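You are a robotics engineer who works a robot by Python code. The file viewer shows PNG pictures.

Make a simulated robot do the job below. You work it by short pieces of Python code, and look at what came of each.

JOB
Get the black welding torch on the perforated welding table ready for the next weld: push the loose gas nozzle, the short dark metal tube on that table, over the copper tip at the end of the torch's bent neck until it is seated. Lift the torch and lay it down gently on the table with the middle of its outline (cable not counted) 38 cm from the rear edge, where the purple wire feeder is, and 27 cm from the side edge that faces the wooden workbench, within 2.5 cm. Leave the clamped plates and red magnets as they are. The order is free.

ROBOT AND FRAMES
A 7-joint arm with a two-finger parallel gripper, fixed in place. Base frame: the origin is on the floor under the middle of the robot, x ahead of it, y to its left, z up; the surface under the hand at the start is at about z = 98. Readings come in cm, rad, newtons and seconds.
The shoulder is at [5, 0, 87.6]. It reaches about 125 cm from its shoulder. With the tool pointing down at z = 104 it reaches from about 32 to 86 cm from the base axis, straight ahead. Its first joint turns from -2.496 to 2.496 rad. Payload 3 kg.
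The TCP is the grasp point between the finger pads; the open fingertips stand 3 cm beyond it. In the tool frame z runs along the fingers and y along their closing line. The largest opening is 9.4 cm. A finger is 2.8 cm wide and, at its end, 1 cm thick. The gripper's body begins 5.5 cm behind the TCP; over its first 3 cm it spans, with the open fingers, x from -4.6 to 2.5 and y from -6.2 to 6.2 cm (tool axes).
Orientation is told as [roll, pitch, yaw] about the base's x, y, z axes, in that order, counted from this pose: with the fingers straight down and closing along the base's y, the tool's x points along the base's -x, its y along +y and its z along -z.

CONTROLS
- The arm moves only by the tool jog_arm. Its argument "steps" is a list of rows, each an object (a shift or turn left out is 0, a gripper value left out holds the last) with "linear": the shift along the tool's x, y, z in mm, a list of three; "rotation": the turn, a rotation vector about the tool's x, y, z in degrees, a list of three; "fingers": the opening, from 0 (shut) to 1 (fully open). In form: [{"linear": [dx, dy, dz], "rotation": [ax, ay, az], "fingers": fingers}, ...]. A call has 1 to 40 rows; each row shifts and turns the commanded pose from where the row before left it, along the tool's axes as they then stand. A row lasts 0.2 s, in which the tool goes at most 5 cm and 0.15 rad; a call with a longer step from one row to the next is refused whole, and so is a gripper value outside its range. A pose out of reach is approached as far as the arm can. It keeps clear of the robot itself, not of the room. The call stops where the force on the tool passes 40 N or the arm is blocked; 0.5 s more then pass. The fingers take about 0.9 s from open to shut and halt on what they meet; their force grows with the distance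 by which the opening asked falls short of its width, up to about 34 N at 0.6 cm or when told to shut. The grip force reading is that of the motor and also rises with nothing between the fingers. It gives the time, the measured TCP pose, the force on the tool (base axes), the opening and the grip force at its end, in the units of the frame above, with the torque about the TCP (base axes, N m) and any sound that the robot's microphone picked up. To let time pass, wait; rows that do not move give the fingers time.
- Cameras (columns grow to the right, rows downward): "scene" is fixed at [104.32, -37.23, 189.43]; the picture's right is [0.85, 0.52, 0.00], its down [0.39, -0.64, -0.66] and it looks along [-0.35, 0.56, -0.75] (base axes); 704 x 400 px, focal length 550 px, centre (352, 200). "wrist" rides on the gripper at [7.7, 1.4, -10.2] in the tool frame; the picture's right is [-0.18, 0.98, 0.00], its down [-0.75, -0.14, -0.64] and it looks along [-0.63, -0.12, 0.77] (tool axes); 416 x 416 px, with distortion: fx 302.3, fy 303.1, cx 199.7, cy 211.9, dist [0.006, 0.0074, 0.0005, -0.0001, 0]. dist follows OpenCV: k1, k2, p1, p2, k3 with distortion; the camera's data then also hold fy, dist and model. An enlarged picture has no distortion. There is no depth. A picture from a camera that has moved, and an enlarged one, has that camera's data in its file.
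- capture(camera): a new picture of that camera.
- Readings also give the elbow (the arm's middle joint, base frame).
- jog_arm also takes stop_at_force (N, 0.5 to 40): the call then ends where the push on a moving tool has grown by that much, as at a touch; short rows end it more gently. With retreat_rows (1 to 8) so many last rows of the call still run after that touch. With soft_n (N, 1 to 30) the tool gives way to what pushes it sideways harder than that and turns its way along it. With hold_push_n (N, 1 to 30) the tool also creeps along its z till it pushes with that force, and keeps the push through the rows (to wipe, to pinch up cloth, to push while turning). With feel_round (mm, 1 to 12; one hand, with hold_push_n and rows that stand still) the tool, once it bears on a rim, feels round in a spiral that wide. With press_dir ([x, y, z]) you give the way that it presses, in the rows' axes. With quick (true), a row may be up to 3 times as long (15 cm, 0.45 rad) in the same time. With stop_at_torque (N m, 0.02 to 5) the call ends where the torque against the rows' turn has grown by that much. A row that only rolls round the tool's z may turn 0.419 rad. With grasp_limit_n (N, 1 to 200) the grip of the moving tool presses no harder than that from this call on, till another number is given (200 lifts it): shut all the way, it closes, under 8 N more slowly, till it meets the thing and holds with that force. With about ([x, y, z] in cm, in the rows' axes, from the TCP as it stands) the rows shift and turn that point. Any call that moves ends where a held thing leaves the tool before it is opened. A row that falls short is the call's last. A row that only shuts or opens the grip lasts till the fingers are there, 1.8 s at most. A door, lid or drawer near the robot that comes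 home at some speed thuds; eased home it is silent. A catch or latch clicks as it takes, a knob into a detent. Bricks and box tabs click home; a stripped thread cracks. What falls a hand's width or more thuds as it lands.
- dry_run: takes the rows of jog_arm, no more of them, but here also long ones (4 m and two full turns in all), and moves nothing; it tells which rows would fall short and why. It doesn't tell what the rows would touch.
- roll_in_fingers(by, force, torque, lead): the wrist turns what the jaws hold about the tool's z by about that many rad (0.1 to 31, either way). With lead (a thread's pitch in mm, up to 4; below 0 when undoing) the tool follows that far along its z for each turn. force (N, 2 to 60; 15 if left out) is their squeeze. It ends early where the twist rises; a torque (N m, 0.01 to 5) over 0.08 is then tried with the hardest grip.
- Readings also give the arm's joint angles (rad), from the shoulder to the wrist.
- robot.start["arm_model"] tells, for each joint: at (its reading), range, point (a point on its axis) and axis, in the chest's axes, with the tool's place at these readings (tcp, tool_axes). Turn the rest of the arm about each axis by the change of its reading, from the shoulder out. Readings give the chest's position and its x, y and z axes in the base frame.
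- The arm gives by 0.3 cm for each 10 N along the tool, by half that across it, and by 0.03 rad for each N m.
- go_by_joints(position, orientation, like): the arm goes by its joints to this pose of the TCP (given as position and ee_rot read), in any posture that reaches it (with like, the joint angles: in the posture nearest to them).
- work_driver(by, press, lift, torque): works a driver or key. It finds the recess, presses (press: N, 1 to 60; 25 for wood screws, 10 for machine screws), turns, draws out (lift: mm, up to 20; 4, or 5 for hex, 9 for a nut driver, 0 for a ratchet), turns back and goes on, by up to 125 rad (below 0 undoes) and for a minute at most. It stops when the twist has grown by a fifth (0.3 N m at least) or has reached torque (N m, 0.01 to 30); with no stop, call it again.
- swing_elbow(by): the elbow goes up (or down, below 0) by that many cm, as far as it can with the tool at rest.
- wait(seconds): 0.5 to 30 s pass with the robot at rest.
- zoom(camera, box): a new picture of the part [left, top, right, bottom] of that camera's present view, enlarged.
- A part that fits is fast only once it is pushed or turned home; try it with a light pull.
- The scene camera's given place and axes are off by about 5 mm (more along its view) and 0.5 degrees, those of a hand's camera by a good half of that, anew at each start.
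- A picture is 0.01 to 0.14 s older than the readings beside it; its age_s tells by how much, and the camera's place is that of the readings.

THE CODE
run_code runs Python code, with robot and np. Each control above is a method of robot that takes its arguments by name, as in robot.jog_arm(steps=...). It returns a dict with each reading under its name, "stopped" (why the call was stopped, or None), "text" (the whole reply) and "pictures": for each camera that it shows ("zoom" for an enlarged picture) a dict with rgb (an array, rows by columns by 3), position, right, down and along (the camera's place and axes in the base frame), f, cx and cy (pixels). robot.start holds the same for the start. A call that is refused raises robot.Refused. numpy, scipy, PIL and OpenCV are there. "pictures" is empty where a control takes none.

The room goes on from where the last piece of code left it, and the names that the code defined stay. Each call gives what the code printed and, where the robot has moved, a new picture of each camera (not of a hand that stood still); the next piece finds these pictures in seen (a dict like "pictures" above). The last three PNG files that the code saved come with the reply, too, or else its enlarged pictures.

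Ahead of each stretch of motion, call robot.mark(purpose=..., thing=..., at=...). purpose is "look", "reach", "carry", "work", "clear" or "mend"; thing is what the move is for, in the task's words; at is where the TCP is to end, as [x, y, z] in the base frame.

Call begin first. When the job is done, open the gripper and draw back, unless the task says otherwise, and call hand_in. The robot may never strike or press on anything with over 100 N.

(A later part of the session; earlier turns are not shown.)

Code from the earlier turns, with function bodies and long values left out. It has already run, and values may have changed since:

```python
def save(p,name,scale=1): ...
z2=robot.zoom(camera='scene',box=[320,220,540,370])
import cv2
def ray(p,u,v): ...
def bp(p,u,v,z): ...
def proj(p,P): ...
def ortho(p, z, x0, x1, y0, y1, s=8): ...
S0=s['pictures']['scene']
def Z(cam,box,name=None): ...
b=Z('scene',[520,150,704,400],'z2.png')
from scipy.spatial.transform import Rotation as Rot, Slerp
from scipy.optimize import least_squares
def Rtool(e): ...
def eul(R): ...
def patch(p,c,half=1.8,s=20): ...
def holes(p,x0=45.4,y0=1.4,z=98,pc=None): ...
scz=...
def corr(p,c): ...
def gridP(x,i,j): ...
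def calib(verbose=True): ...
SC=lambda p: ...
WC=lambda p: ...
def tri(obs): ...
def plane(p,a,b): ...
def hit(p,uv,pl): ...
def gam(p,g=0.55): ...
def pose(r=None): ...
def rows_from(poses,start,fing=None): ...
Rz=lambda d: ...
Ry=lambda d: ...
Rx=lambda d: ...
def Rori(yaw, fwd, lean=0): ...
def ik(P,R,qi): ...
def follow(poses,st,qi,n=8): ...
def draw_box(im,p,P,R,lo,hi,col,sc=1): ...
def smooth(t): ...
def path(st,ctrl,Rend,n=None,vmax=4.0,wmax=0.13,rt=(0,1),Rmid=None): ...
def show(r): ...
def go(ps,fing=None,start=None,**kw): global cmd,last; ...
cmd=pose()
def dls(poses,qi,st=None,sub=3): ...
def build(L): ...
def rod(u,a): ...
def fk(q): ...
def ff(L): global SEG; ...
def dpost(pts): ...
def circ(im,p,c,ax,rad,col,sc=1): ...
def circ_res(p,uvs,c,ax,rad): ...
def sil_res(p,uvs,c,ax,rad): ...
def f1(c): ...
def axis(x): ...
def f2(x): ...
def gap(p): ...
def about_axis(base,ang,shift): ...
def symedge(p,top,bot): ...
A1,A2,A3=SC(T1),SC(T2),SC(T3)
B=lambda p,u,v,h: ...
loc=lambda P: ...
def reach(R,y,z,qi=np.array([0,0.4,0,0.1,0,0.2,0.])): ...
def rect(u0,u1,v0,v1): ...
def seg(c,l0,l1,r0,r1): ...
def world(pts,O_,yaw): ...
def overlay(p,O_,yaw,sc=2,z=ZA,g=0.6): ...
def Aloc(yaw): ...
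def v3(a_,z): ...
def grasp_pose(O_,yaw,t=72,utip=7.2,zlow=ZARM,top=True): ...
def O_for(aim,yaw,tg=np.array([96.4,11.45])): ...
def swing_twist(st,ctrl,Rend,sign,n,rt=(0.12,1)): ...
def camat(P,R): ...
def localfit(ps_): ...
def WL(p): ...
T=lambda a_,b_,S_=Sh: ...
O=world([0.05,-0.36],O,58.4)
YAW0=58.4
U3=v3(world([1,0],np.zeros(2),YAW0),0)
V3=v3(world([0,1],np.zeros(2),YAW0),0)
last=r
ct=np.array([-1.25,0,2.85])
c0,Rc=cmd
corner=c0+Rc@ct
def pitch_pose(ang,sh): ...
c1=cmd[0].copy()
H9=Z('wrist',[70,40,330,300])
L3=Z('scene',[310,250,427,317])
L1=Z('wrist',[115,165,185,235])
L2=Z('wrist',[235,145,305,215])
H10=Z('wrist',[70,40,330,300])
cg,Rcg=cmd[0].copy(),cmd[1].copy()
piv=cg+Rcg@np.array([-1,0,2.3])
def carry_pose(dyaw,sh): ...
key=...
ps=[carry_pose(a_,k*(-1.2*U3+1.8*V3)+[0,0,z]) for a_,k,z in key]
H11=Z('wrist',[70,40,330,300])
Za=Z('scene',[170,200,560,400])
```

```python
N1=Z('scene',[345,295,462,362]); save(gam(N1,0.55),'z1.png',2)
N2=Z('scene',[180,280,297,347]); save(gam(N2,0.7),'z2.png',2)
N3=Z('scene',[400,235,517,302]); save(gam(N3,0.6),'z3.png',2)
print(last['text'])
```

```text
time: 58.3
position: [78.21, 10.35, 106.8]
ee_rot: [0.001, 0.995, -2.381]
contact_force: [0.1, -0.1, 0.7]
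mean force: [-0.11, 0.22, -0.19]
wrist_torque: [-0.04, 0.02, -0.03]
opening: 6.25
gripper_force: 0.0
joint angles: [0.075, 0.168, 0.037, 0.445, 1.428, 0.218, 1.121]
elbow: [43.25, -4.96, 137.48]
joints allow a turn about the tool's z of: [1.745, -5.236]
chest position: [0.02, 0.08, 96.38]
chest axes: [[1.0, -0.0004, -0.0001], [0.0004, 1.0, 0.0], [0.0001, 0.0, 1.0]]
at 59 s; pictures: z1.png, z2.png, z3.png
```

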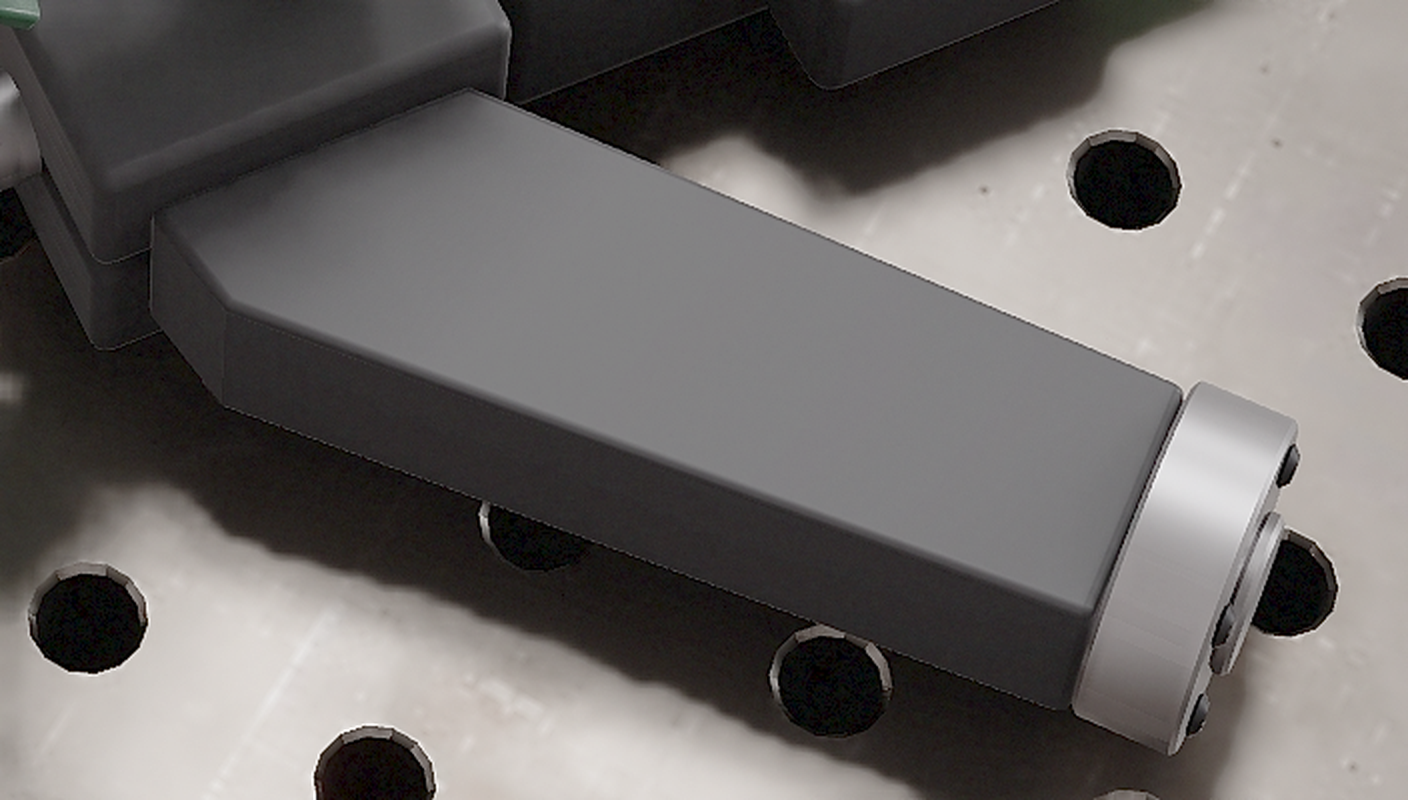

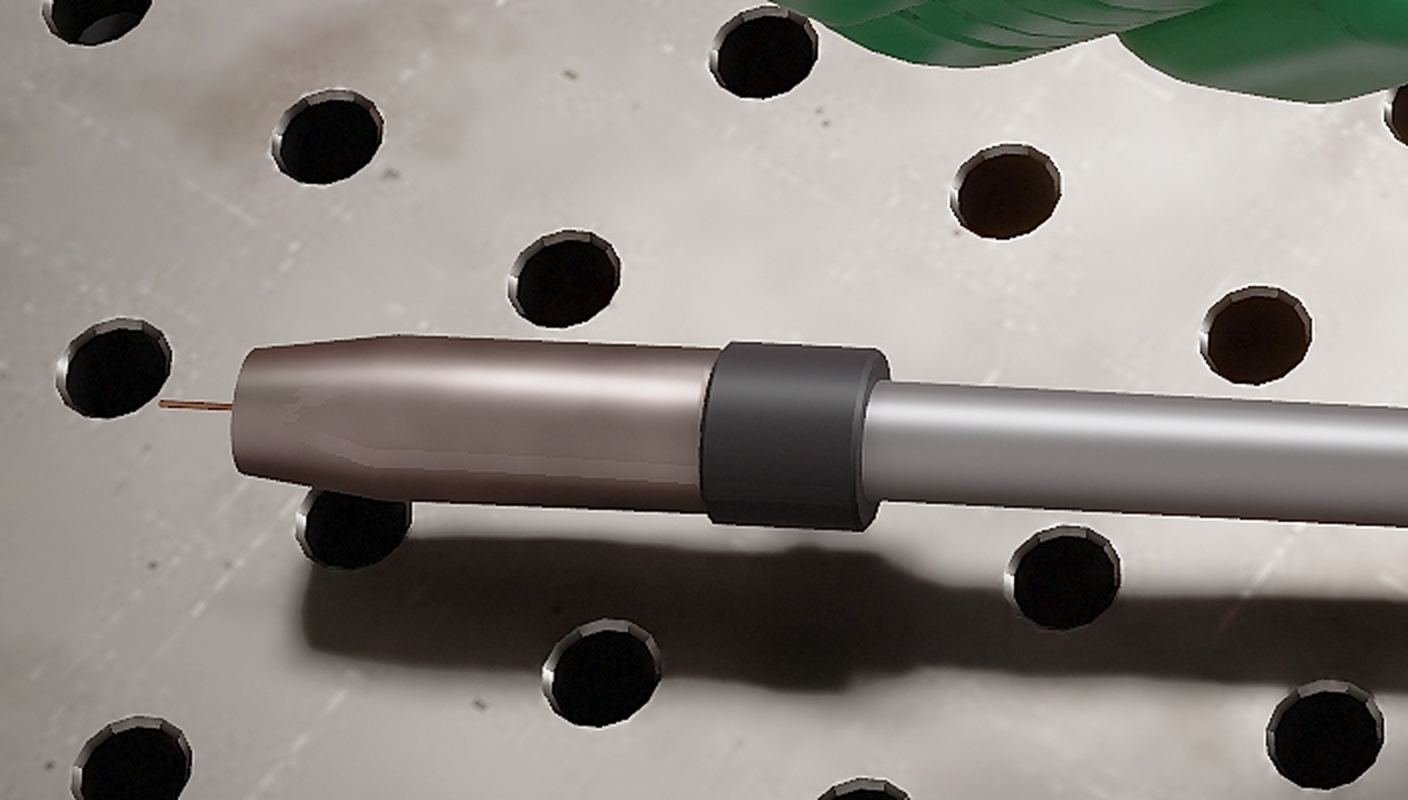

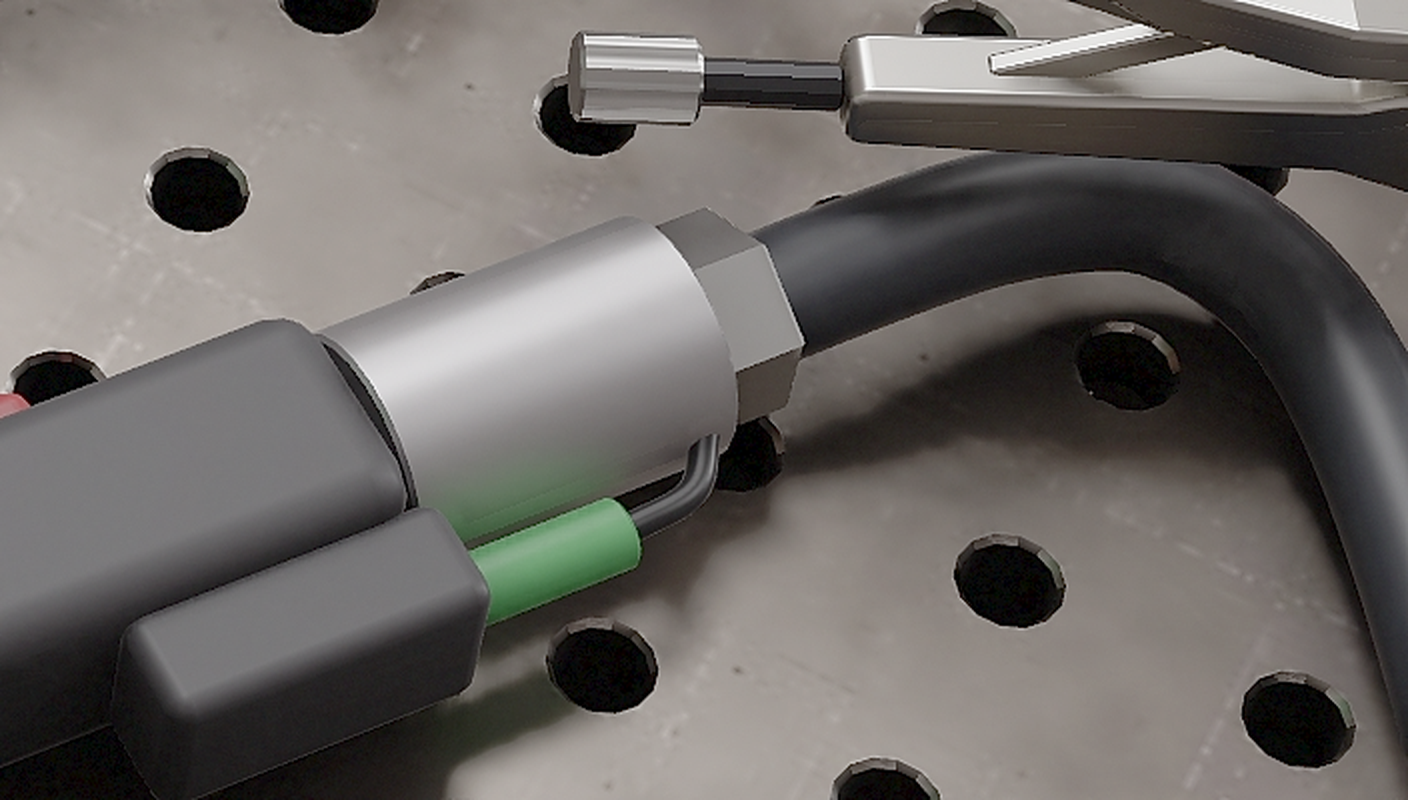

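```python
def rigid(a_,b_):
    ca,cb=a_.mean(0),b_.mean(0); H=(a_-ca).T@(b_-cb); ang=np.arctan2(H[0,1]-H[1,0],H[0,0]+H[1,1]); Q=Rz(np.degrees(ang))[:2,:2]
    t=cb-Q@ca; return np.degrees(ang),t,np.abs(a_@Q.T+t-b_).max()
old=np.array([bp(A2,u/2,v/2,102.6)[:2] for u,v in [(183,240),(260,328),(1122,588),(1202,362),(485,104)]])
new=np.array([bp(SC(N1),u/2,v/2,102.6)[:2] for u,v in [(156,212),(229,305),(1091,613),(1183,387),(471,88)]])
ang,tt,e=rigid(old,new); print(ang,tt,e)
Uo=world([1,0],np.zeros(2),YAW0); armloc=np.stack([(old-O)@Uo,(old-O)@np.array([Uo[1],-Uo[0]])],1)
O2=Rz(ang)[:2,:2]@O+tt; YAW2=YAW0+ang; print(O2,YAW2)
U3=v3(world([1,0],np.zeros(2),YAW2),0); V3=v3(world([0,1],np.zeros(2),YAW2),0)
for nm,p_,uv,z in(('wire',N2,(160,404),101.2),('nose',N2,(243,410),101.2),('collar',N2,(714,432),101.2),('hex',N3,(755,305),101.0)):
    w=bp(SC(p_),uv[0]/2,uv[1]/2,z)[:2]-O2; print(nm,w@U3[:2],w@V3[:2])
flw=np.array([bp(SC(N1),u/2,v/2,101.1)[:2] for u,v in[(1197,381),(1298,422),(1176,756),(1073,713)]]); flloc=np.stack([(flw-O2)@U3[:2],(flw-O2)@V3[:2]],1); print(flloc)
Pn=Rz(ang)@np.array([77.55,12.25,104.53])+v3(tt,0); Rn=Rori(YAW2+180,-71.5)
robot.mark(purpose='mend',thing='welding torch',at=[float(v) for v in Pn])
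ps=path(cmd,[Pn+[0,0,2.3],Pn+[0,0,1.7]],Rn,n=6)
r=go(ps,[0.8]*len(ps))
c1=cmd[0].copy()
if r['opening']>7:
    r=go([(c1-[0,0,z],cmd[1]) for z in [0.4,0.8,1.15,1.4,1.55,1.67,1.79,1.9,2.0,2.1,2.2,2.3]],stop_at_force=3)
print(pose()[0]-Pn)
H12=Z('wrist',[70,40,330,300]); save(gam(H12,0.6),'z1.png',2)
```

```text
-2.9930395642484577 [0.313 2.376] 0.032257854540116426
[75.757  6.552] 55.40696043575154
wire -26.24143962163435 -9.361857005077875
nose -25.1092399457198 -8.755760532289457
collar -18.65760529866152 -5.530592547980396
hex 24.810818948219378 -0.006680635146881505
[[14.343 11.158]
 [15.381 12.347]
 [11.085 16.224]
 [10.054 15.057]]
{'stopped': None, 'time': 60.3, 'position': [78.43, 10.64, 106.07], 'ee_rot': [-0.003, 1.246, -2.178], 'contact_force': [-0.8, -1.0, 0.3], 'wrist_torque': [0.0, -0.03, 0.0], 'opening': 7.54, 'gripper_force': 0.1, 'joint angles': [0.082, 0.211, 0.152, 0.435, 1.415, 0.309, 0.815], 'elbow': [46.03, -11.53, 132.23]}
["joints allow a turn about the tool's z of: [2.094, -4.189]"]
err [ 0.033  0.08  -0.16 ] [-0.059  0.107 -0.034]
{'stopped': "stopped in row 8: the force on the tool changed by as much as was asked; the commanded pose now lies on the row's line, as far along as the tool got", 'time': 62.4, 'position': [78.36, 10.59, 104.4], 'ee_rot': [0.003, 1.247, -2.173], 'contact_force': [-0.2, -0.8, 1.0], 'wrist_torque': [0.02, -0.06, -0.02], 'opening': 7.54, 'gripper_force': 0.2, 'joint angles': [0.072, 0.218, 0.166, 0.436, 1.417, 0.307, 0.773], 'elbow': [46.43, -11.61, 130.94]}
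["joints allow a turn about the tool's z of: [2.094, -4.189]", "stopped in row 8: the force on the tool changed by as much as was asked; the commanded pose now lies on the row's line, as far along as the tool got"]
err [-0.037  0.03   0.47 ] [-0.074 -0.015 -0.074]
[-0.037  0.03  -0.13 ]
at 62 s; pictures: scene, wrist, z1.png
```

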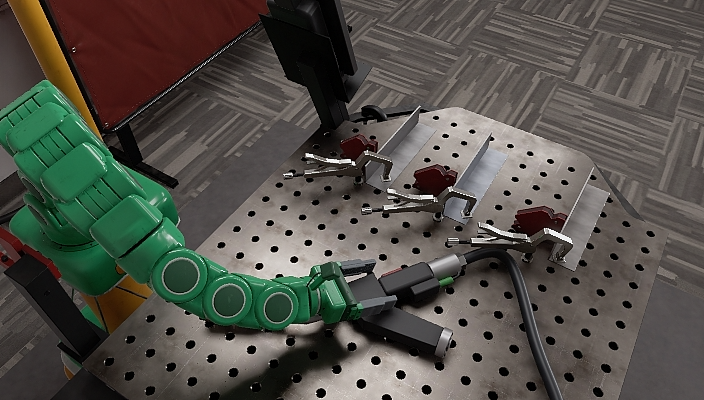

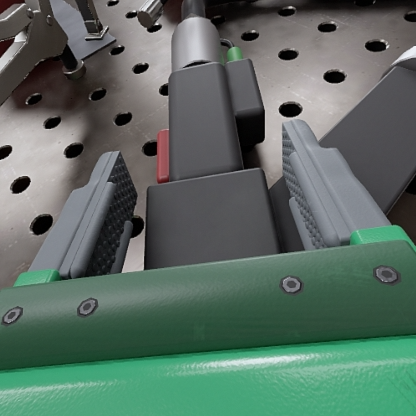

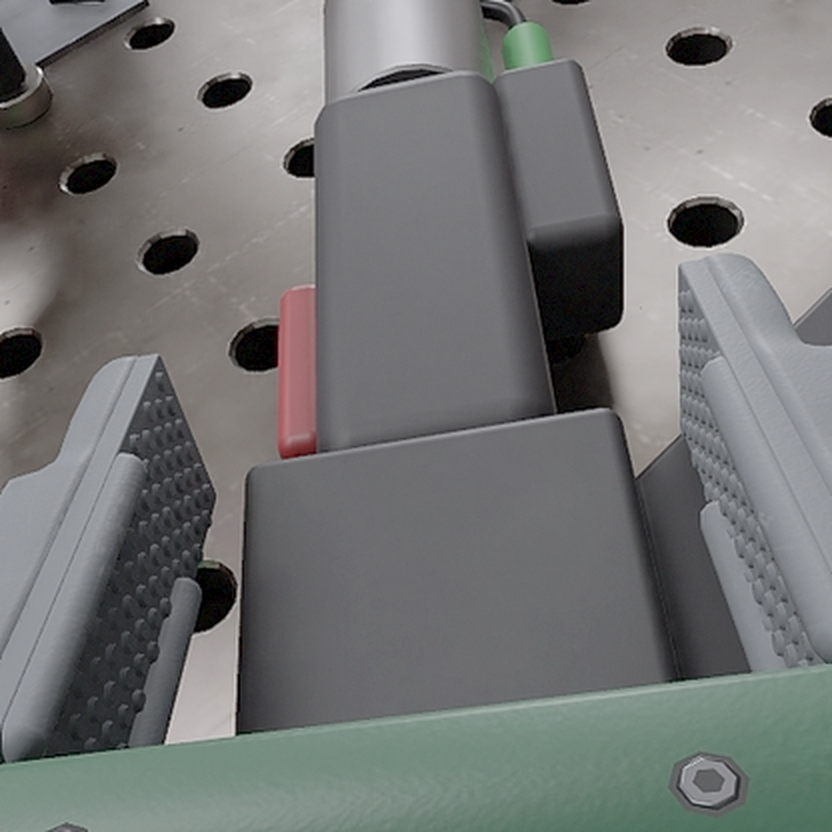

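```python
r=go([(cmd[0]-0.1*V3,cmd[1])]*4,[0.0]*4)
H13=Z('wrist',[70,40,330,300]); save(gam(H13,0.6),'z1.png',2)
Pgr,Rgr=pose(); cg,Rcg=cmd[0].copy(),cmd[1].copy()
robot.mark(purpose='carry',thing='welding torch',at=[100.8,14.8,104.5])
ps=[(cg+[0,0,z],Rcg) for z in [0.15,0.35,0.6,0.85,1.05,1.2,1.2,1.2]]
r=go(ps,[0.0]*len(ps))
H14=Z('wrist',[70,40,330,300]); save(gam(H14,0.6),'z2.png',2)
Za=Z('scene',[300,220,560,380]); save(gam(Za,0.7),'z3.png',2)
```

```text
{'stopped': None, 'time': 63.6, 'position': [78.38, 10.6, 104.54], 'ee_rot': [0.006, 1.25, -2.169], 'contact_force': [3.9, -0.9, 3.5], 'wrist_torque': [0.1, 0.17, 0.13], 'opening': 6.0, 'gripper_force': 34.6, 'joint angles': [0.072, 0.218, 0.166, 0.438, 1.417, 0.305, 0.773], 'elbow': [46.31, -11.88, 131.15]}
['mean force: [4.44, -1.02, 3.28]', "joints allow a turn about the tool's z of: [2.094, -4.189]"]
err [ 0.102 -0.047  0.14 ] [ 0.111 -0.142  0.066]
{'stopped': None, 'time': 66.2, 'position': [78.23, 10.67, 105.52], 'ee_rot': [-0.012, 1.245, -2.18], 'contact_force': [1.4, -0.2, -16.4], 'wrist_torque': [-0.13, 0.4, -0.01], 'opening': 6.0, 'gripper_force': 33.9, 'joint angles': [0.079, 0.213, 0.155, 0.435, 1.405, 0.311, 0.812], 'elbow': [46.26, -11.5, 131.82]}
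['mean force: [1.05, 0.05, -16.3]', "joints allow a turn about the tool's z of: [2.094, -4.189]"]
err [-0.048  0.023 -0.08 ] [0.062 0.291 0.413]
at 66 s; pictures: scene, wrist, z1.png, z2.png, z3.png
```

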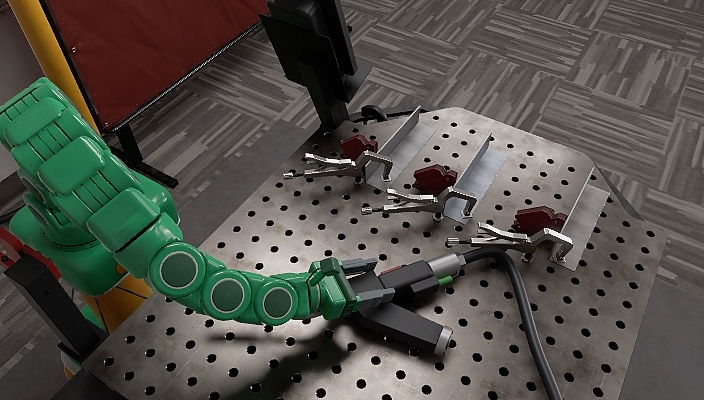

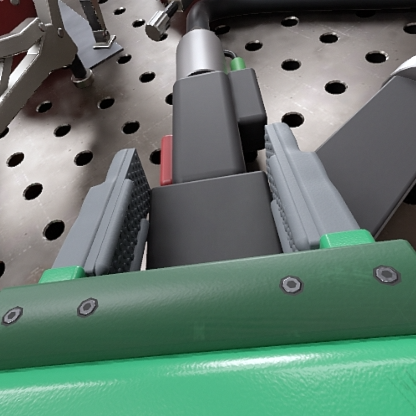

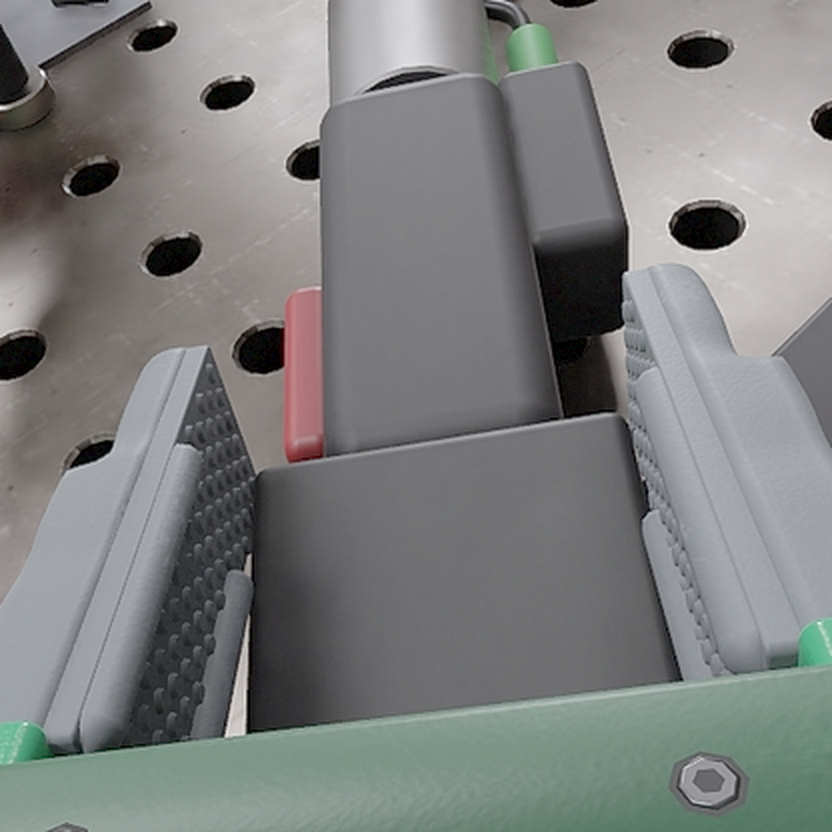

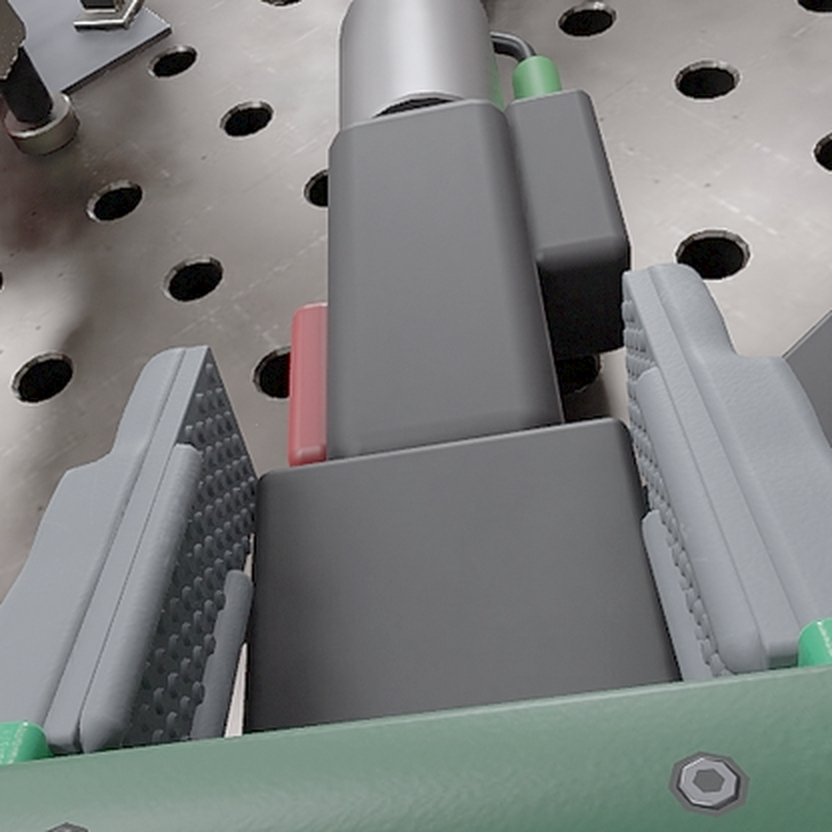

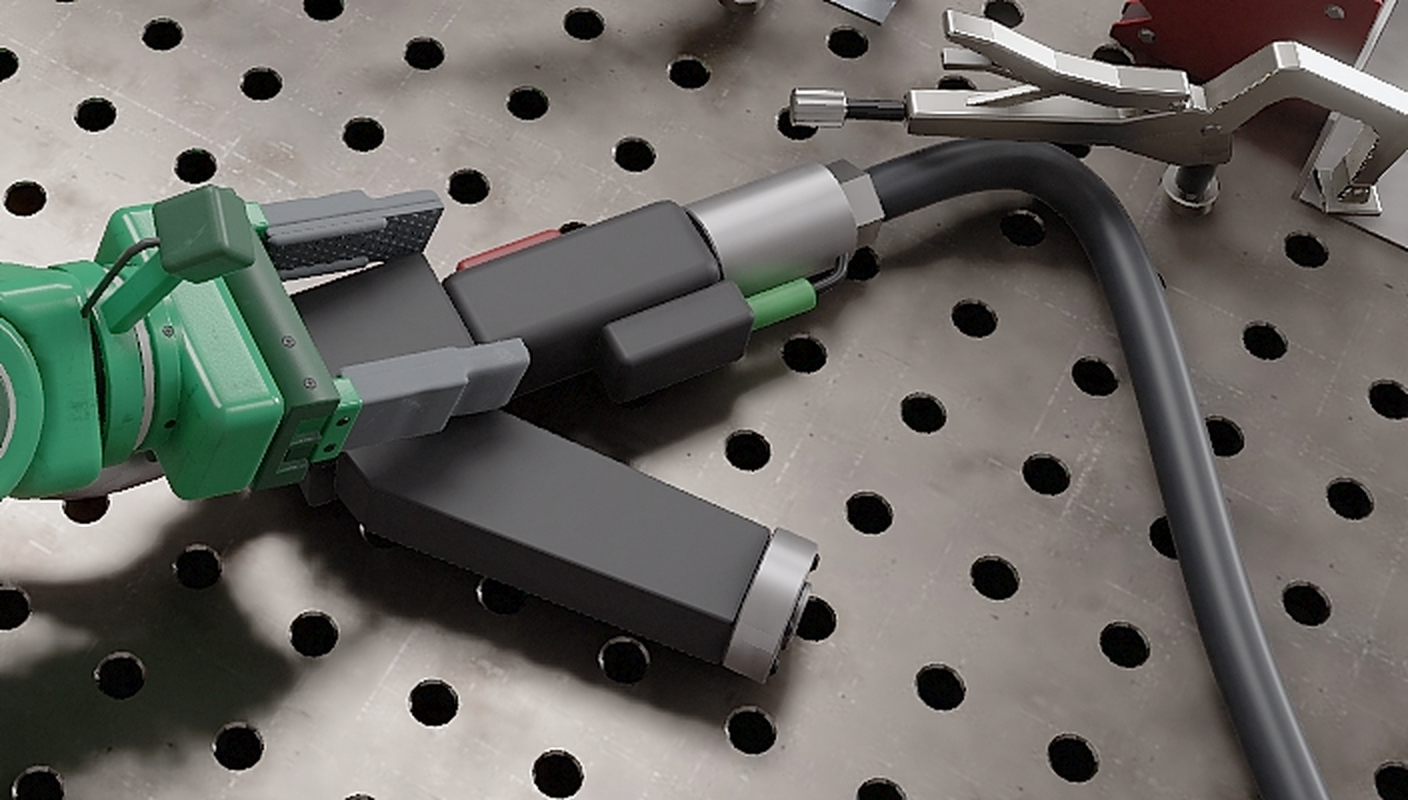

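```python
TG=np.array([96.5,11.2]); YAW1=3.5; O1=O_for([0.3,3.2],YAW1,TG); dy=YAW1-YAW2
c_end=Rz(dy)@(cg-v3(O2,0))+v3(O1,0); print(O1,c_end,dy)
def cp(k,z): return cg+(c_end-cg)*k+np.array([0,-2.0*np.sin(np.pi*k),z]),Rz(dy*k)@Rcg
print(robot.dry_run(steps=rows_from([cp(k,5.5) for k in np.linspace(0.1,1,10)]+[cp(1,-0.5)],cmd))['text'])
robot.mark(purpose='carry',thing='welding torch',at=[float(v) for v in c_end])
ps=[cp(0.33*smooth(t),1.2+2.3*smooth(min(1,t*1.4))) for t in np.linspace(0,1,13)[1:]]
r=go(ps,[0.0]*len(ps))
H15=Z('wrist',[70,40,330,300]); save(gam(H15,0.6),'z2.png',2)
Za=Z('scene',[330,220,650,400]); save(gam(Za,0.7),'z3.png',2)
```

```text
[96.005 14.376] [100.783  14.918 104.4  ] -51.90696043575154
every row is in reach
{'stopped': 'stopped in row 12: the held thing left the tool; the commanded pose is now the measured one', 'time': 69.0, 'position': [85.65, 10.37, 108.14], 'ee_rot': [-0.002, 1.247, -2.468], 'contact_force': [-0.4, -0.1, -0.8], 'wrist_torque': [-0.03, -0.01, -0.02], 'opening': 0.02, 'gripper_force': 13.7, 'joint angles': [-0.117, 0.209, 0.257, 0.408, 1.56, 0.192, 0.787], 'elbow': [46.87, -8.89, 131.63]}
["joints allow a turn about the tool's z of: [2.094, -4.363]", 'stopped in row 12: the held thing left the tool; the commanded pose is now the measured one']
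err [-0.055  0.035  0.24 ] [0.071 0.057 0.499]
at 69 s; pictures: scene, wrist, z2.png, z3.png
```

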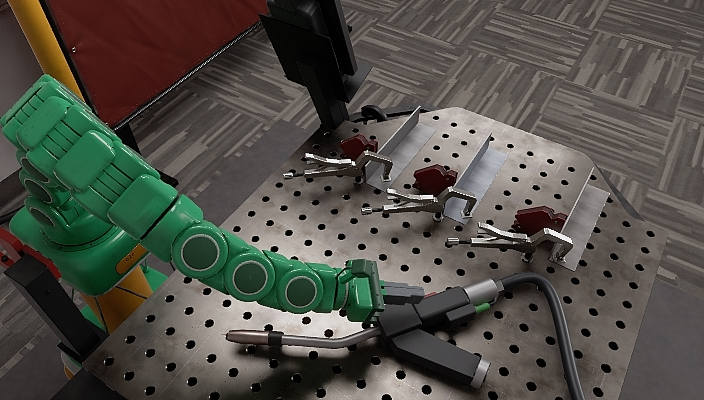

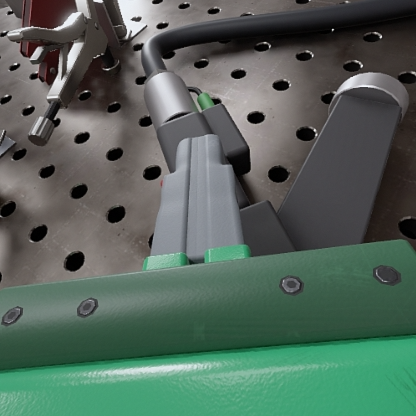

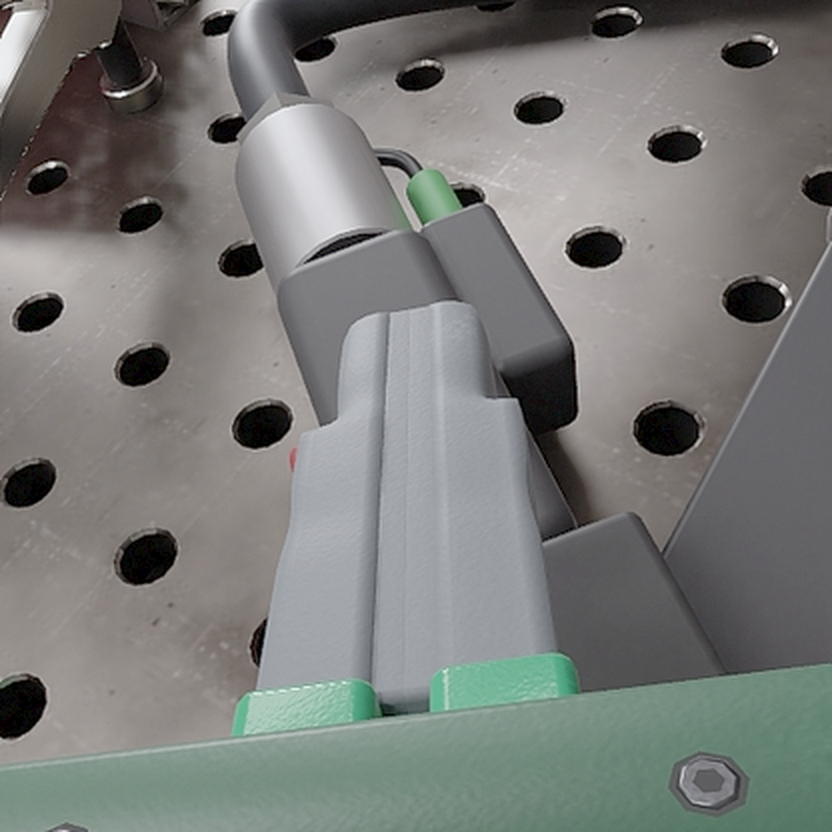

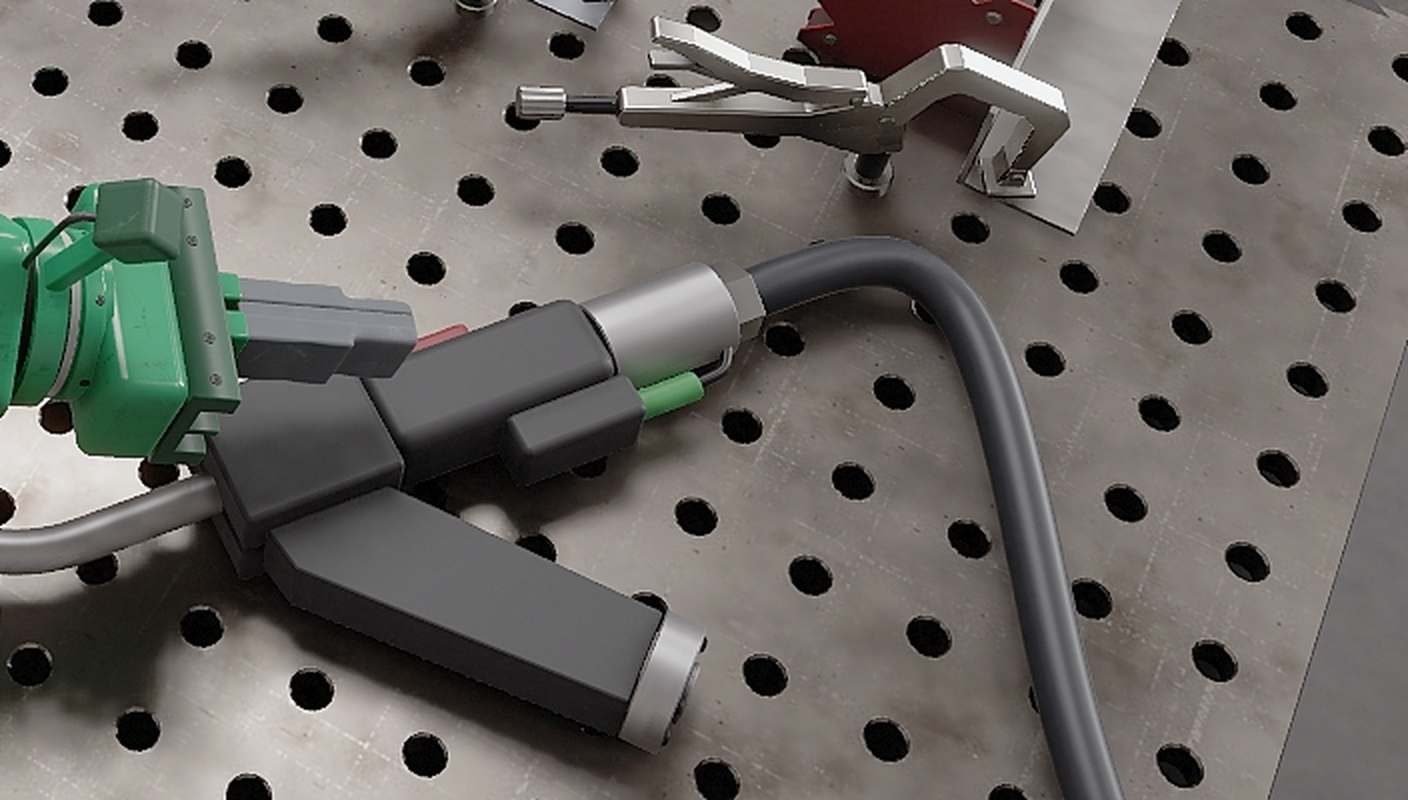

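```python
S2=robot.capture(camera='scene')['pictures']['scene']
M1=Z('scene',[380,322,497,389]); save(gam(M1,0.55),'z1.png',2)
im0=ortho(SC(S0),99.6,50,130,-15,45,s=10); im2=ortho(SC(S2),99.6,50,130,-15,45,s=10)
save((255*(np.hstack([im0,im2])/255.)**0.7).astype(np.uint8),'o1.png')
Wn2=robot.capture(camera='wrist')['pictures']['wrist']
save((255*(ortho(WL(Wn2),99.6,60,135,-25,45,s=10)/255.)**0.7).astype(np.uint8),'o2.png')
```

```text
at 69 s; pictures: z1.png, o1.png, o2.png
```

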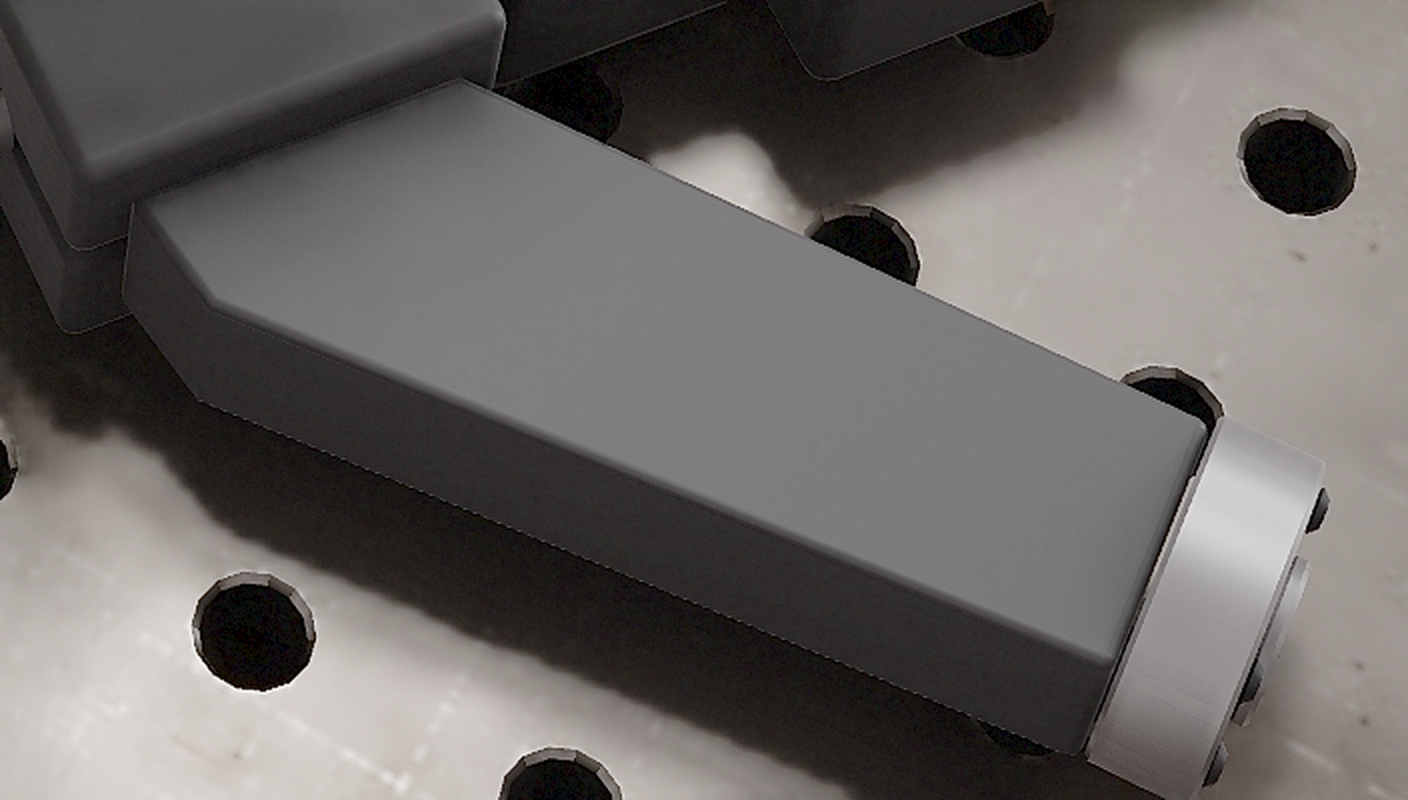

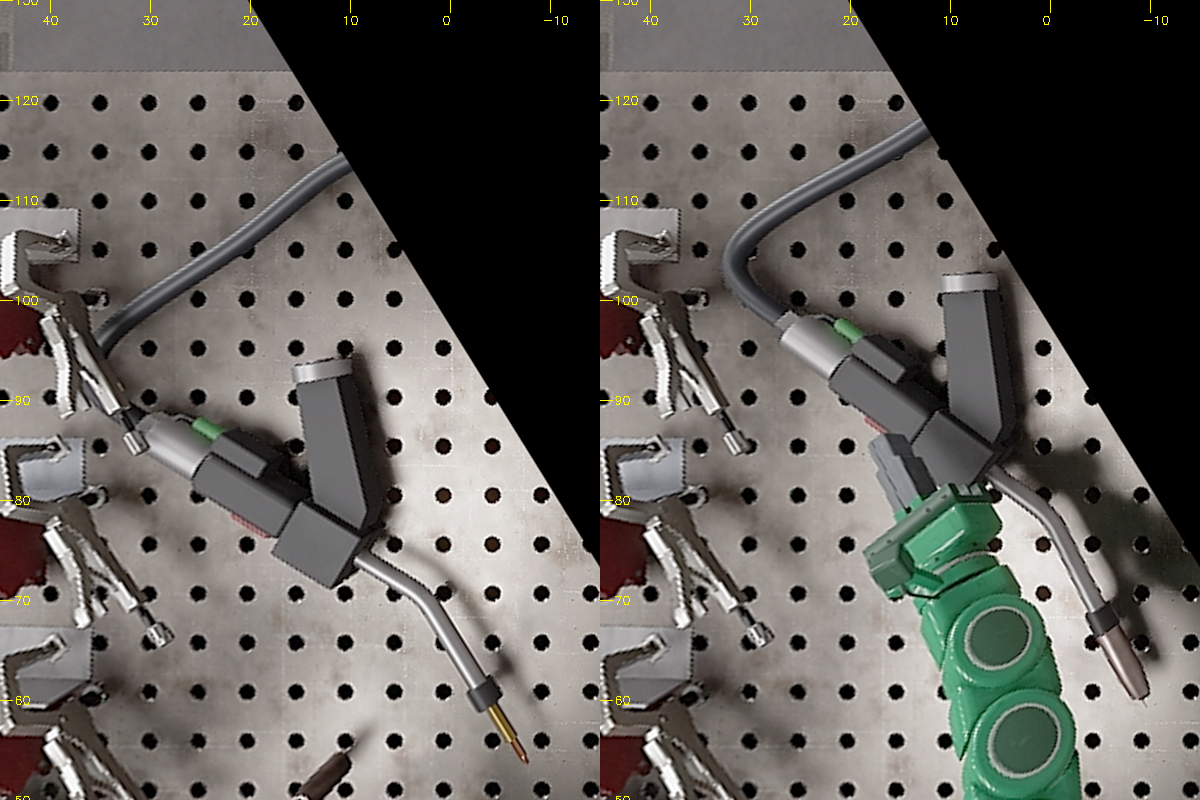

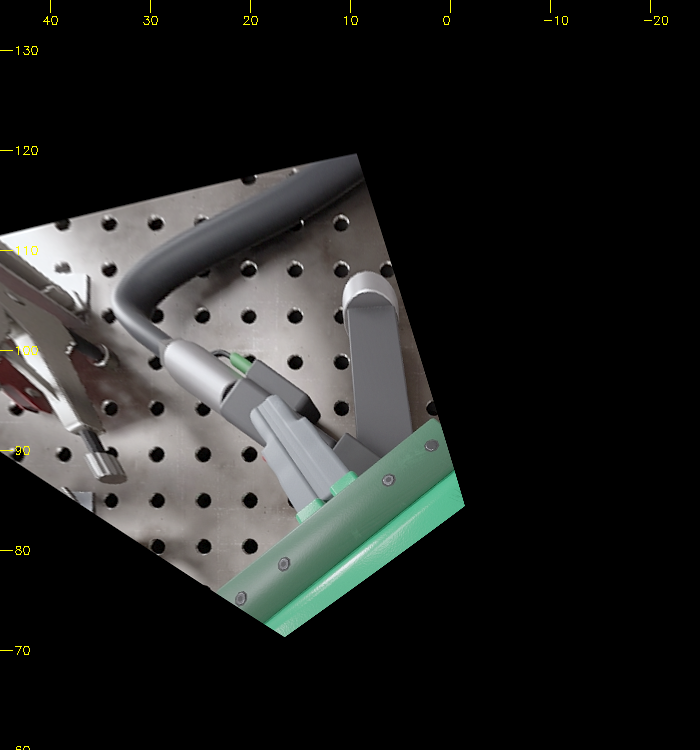

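```python
new=np.array([bp(SC(M1),u/2,v/2,102.6)[:2] for u,v in [(135,204),(211,303),(1109,665),(1207,425),(459,79)]])
ang,tt,e=rigid(old,new); O3=Rz(ang)[:2,:2]@O+tt; YAW3=YAW0+ang; print(O3,YAW3,e)
Zc0=scz[2]; Zc0b=z2['pictures']['zoom']; Zc2=Z('scene',[440,266,675,400])
ims=[ortho(SC(p_),100,90,122,5,40,s=20) for p_ in (b,Zc2)]
save((255*(np.hstack(ims)/255.)**0.6).astype(np.uint8),'o1.png')
a_=gam(H13,0.6).mean(2); b_=gam(H14,0.6).mean(2)
save(np.stack([a_,b_,b_],-1).astype(np.uint8),'z1.png',2)
```

```text
[83.32   5.334] 53.41514430186299 0.032872038976660356
at 69 s; pictures: o1.png, z1.png
```

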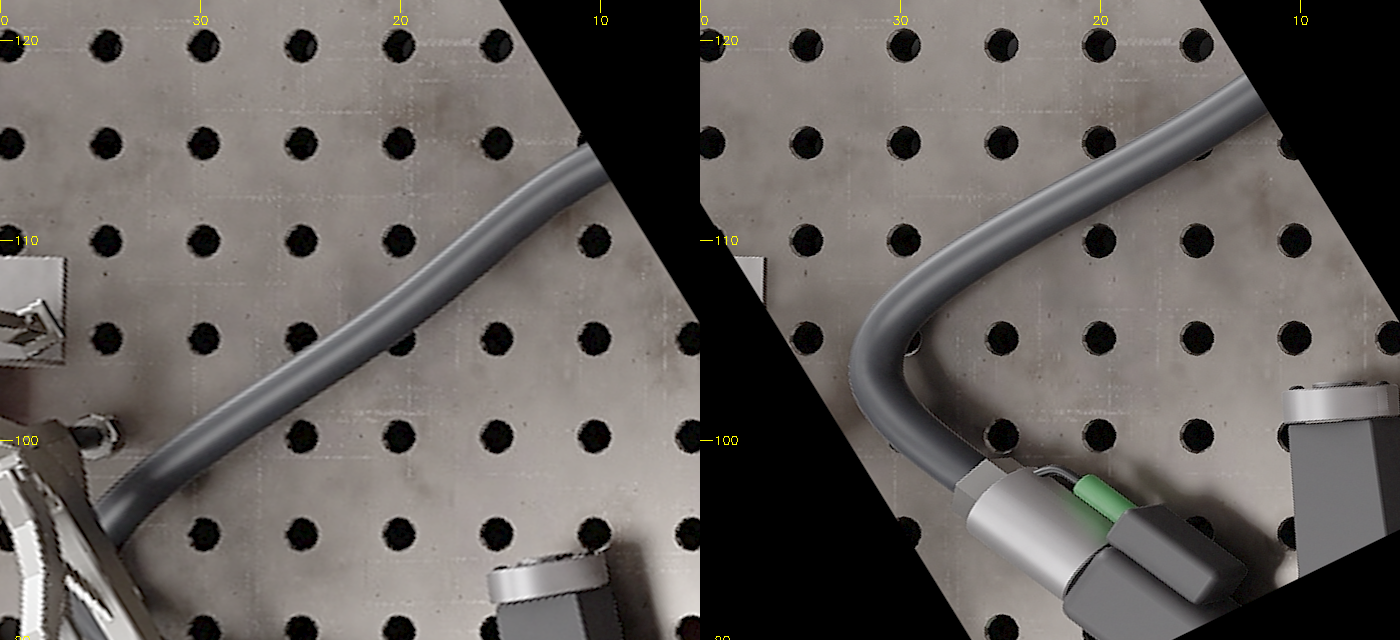

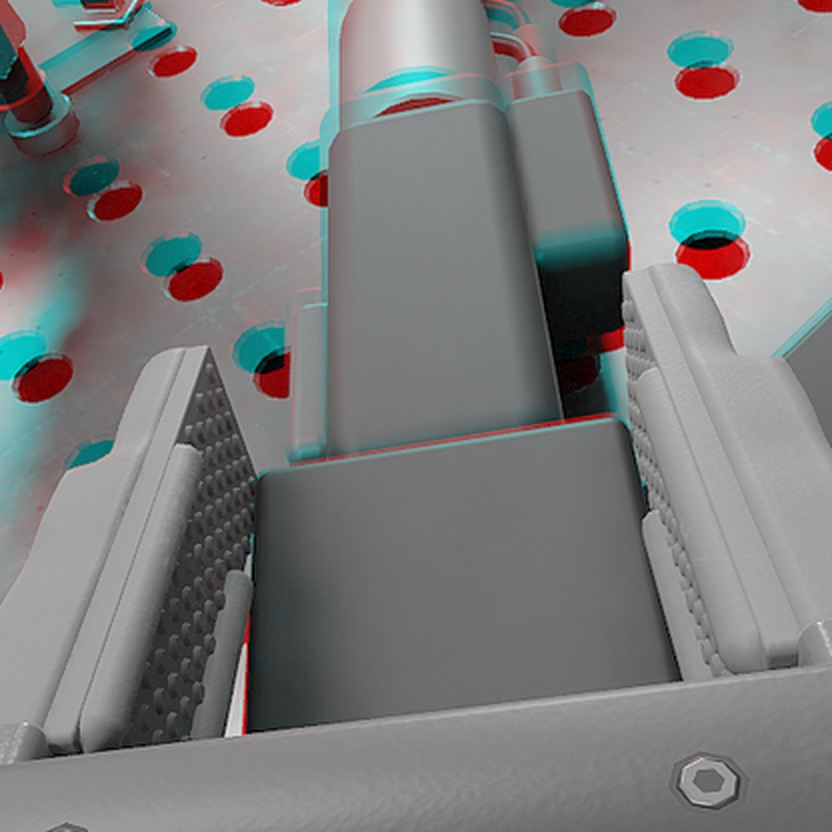

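```python
def ortho_t(p,O_,yaw,z,s=16):
    us=np.arange(42,-2,-1/s); vs=np.arange(-8,42,1/s); Uu,Vv=np.meshgrid(us,vs,indexing='ij')
    w=world(np.stack([Uu.ravel(),Vv.ravel()],-1),O_,yaw); uv,zz=proj(p,np.c_[w,np.full(len(w),z)]); m=uv.reshape(Uu.shape+(2,)).astype(np.float32)
    return cv2.remap(gam(p,0.6),m[...,0],m[...,1],cv2.INTER_CUBIC)
i0=ortho_t(SC(Zc0b),O,YAW0,100); i0b=ortho_t(SC(b),O,YAW0,100); i2=ortho_t(SC(Za),O3,YAW3,100)
save(np.stack([i0b.mean(2),i2.mean(2),i2.mean(2)],-1).astype(np.uint8),'o1.png')
# height of the cable from both cameras
Wc2=Z('wrist',[130,0,416,286]); save(gam(Wc2,0.5),'z1.png',2)
pl=plane(SC(Za),(1010/2,450/2),(1045/2,620/2))
for uv in [(300,20),(350,14),(400,6),(250,27)]: print(hit(WL(Wn2),uv,pl))
```

```text
[113.623  18.684  99.549]
[115.973  14.315  99.528]
[118.041  10.298  99.721]
[111.144  23.421  99.413]
at 69 s; pictures: o1.png, z1.png
```

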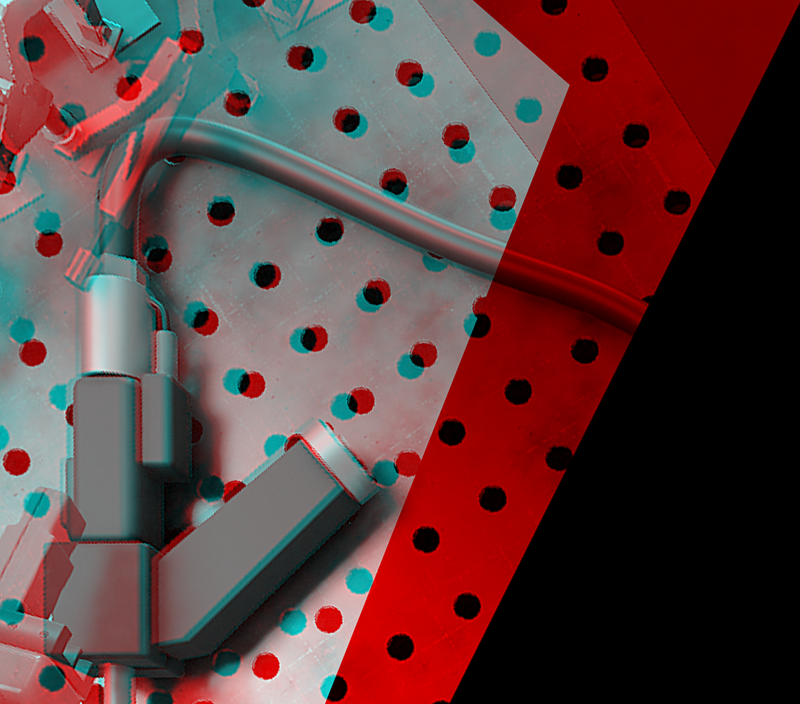

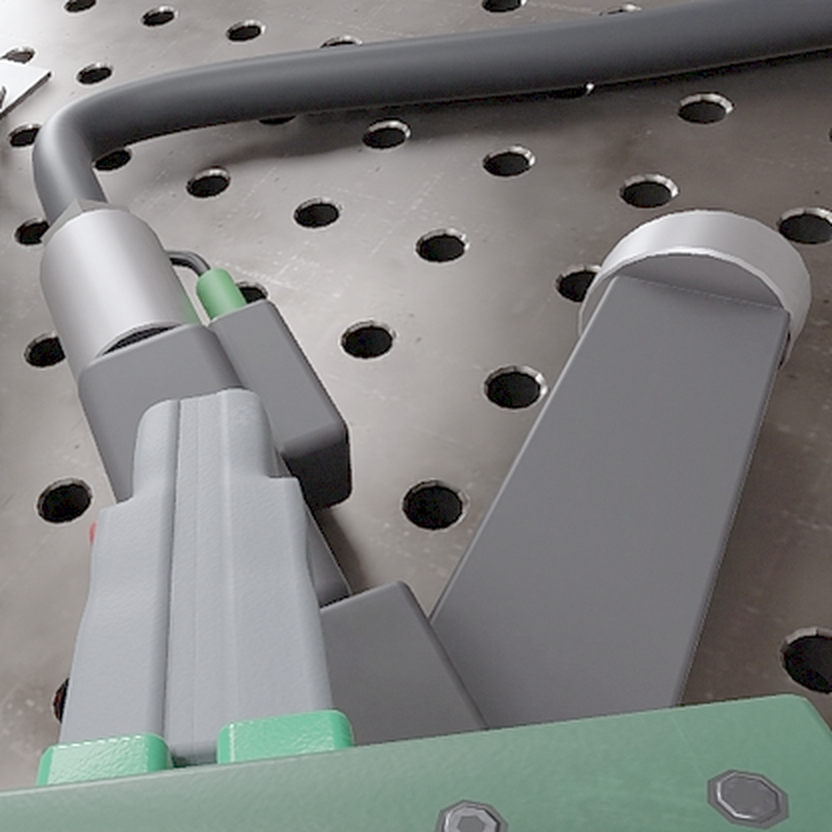

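```python
q13=WL(H13)
U2=v3(world([1,0],np.zeros(2),YAW2),0); V2=v3(world([0,1],np.zeros(2),YAW2),0)
g13=cv2.GaussianBlur(gam(H13,0.6).mean(2).astype(np.float32),(0,0),0.8); g14=cv2.GaussianBlur(gam(H14,0.6).mean(2).astype(np.float32),(0,0),0.8)
feats=[((410,78),103.1,(6,27)),((575,75),102.4,(6,29)),((545,228),102.4,(5,22)),((303,445),101.7,(4,9)),((330,457),103.7,(2,5)),((560,420),103.7,(2,7)),((620,418),103.65,(1,7)),((262,478),103.65,(2,5)),((530,45),101.5,(7,32)),((303,295),101.7,(4,16))]
obs=[]
for (u,v),z,d0 in feats:
    tpl=cv2.getRectSubPix(g13,(15,15),(u/2,v/2)); best=None
    for du in np.arange(-2,2.01,0.2):
        for dv in np.arange(-2,2.01,0.2):
            c=cv2.getRectSubPix(g14,(15,15),(u/2+d0[0]/2+du,v/2+d0[1]/2+dv)); e=np.std(c-tpl)
            if best is None or e<best[0]: best=(e,d0[0]/2+du,d0[1]/2+dv)
    obs.append((bp(q13,u/2,v/2,z),np.array([u/2+best[1],v/2+best[2]]))); print((u,v),np.round(best,1))
C=v3(world([5.5,0],O2,YAW2),103.2)
def mv(x,P): return C+Rot.from_rotvec(x[3]*U2+x[4]*V2+[0,0,x[5]]).apply(P-C)+x[0]*U2+x[1]*V2+[0,0,x[2]]
so=least_squares(lambda x:np.r_[np.concatenate([proj(q13,mv(x,P_))[0][0]-uv for P_,uv in obs]),x[1]*10,x[0]*3],np.zeros(6))
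print(so.x[:3],np.degrees(so.x[3:]),np.abs(so.fun).max())
for nm,uv,z in(('Lpad',[5.5,-3],103.2),('Rpad',[5.5,3],103.2),('neck',[-2.3,0],101.9),('flange',[12.7,13.7],98.25),('rear',[23.3,0],98.9),('cable',[28,18],98.3),('blockRR',[6.7,3],98.3)):
    P_=v3(world(uv,O2,YAW2),z); print(nm,mv(so.x,P_)-P_)
```

```text
(410, 78) [ 6.5  3.2 13.1]
(575, 75) [ 1.3  2.  13.9]
(545, 228) [2.7 1.5 9. ]
(303, 445) [14.7  2.   2.5]
(330, 457) [5.9 2.4 1.5]
(560, 420) [4.2 0.6 2.3]
(620, 418) [16.1 -0.5  1.9]
(262, 478) [6.1 0.6 1.3]
(530, 45) [ 2.1  2.9 15.8]
(303, 295) [2.7 3.4 8.2]
[ 0.044 -0.003 -0.109] [ 0.228 -2.663 -0.279] 1.8007217766895565
Lpad [ 0.031  0.051 -0.097]
Rpad [ 0.014  0.026 -0.12 ]
neck [-0.042  0.02   0.255]
flange [-0.14  -0.221 -0.491]
rear [-0.047 -0.18  -0.931]
cable [-0.1   -0.292 -1.218]
blockRR [-0.128 -0.154 -0.171]
at 69 s; pictures: none, as the robot has not moved
```

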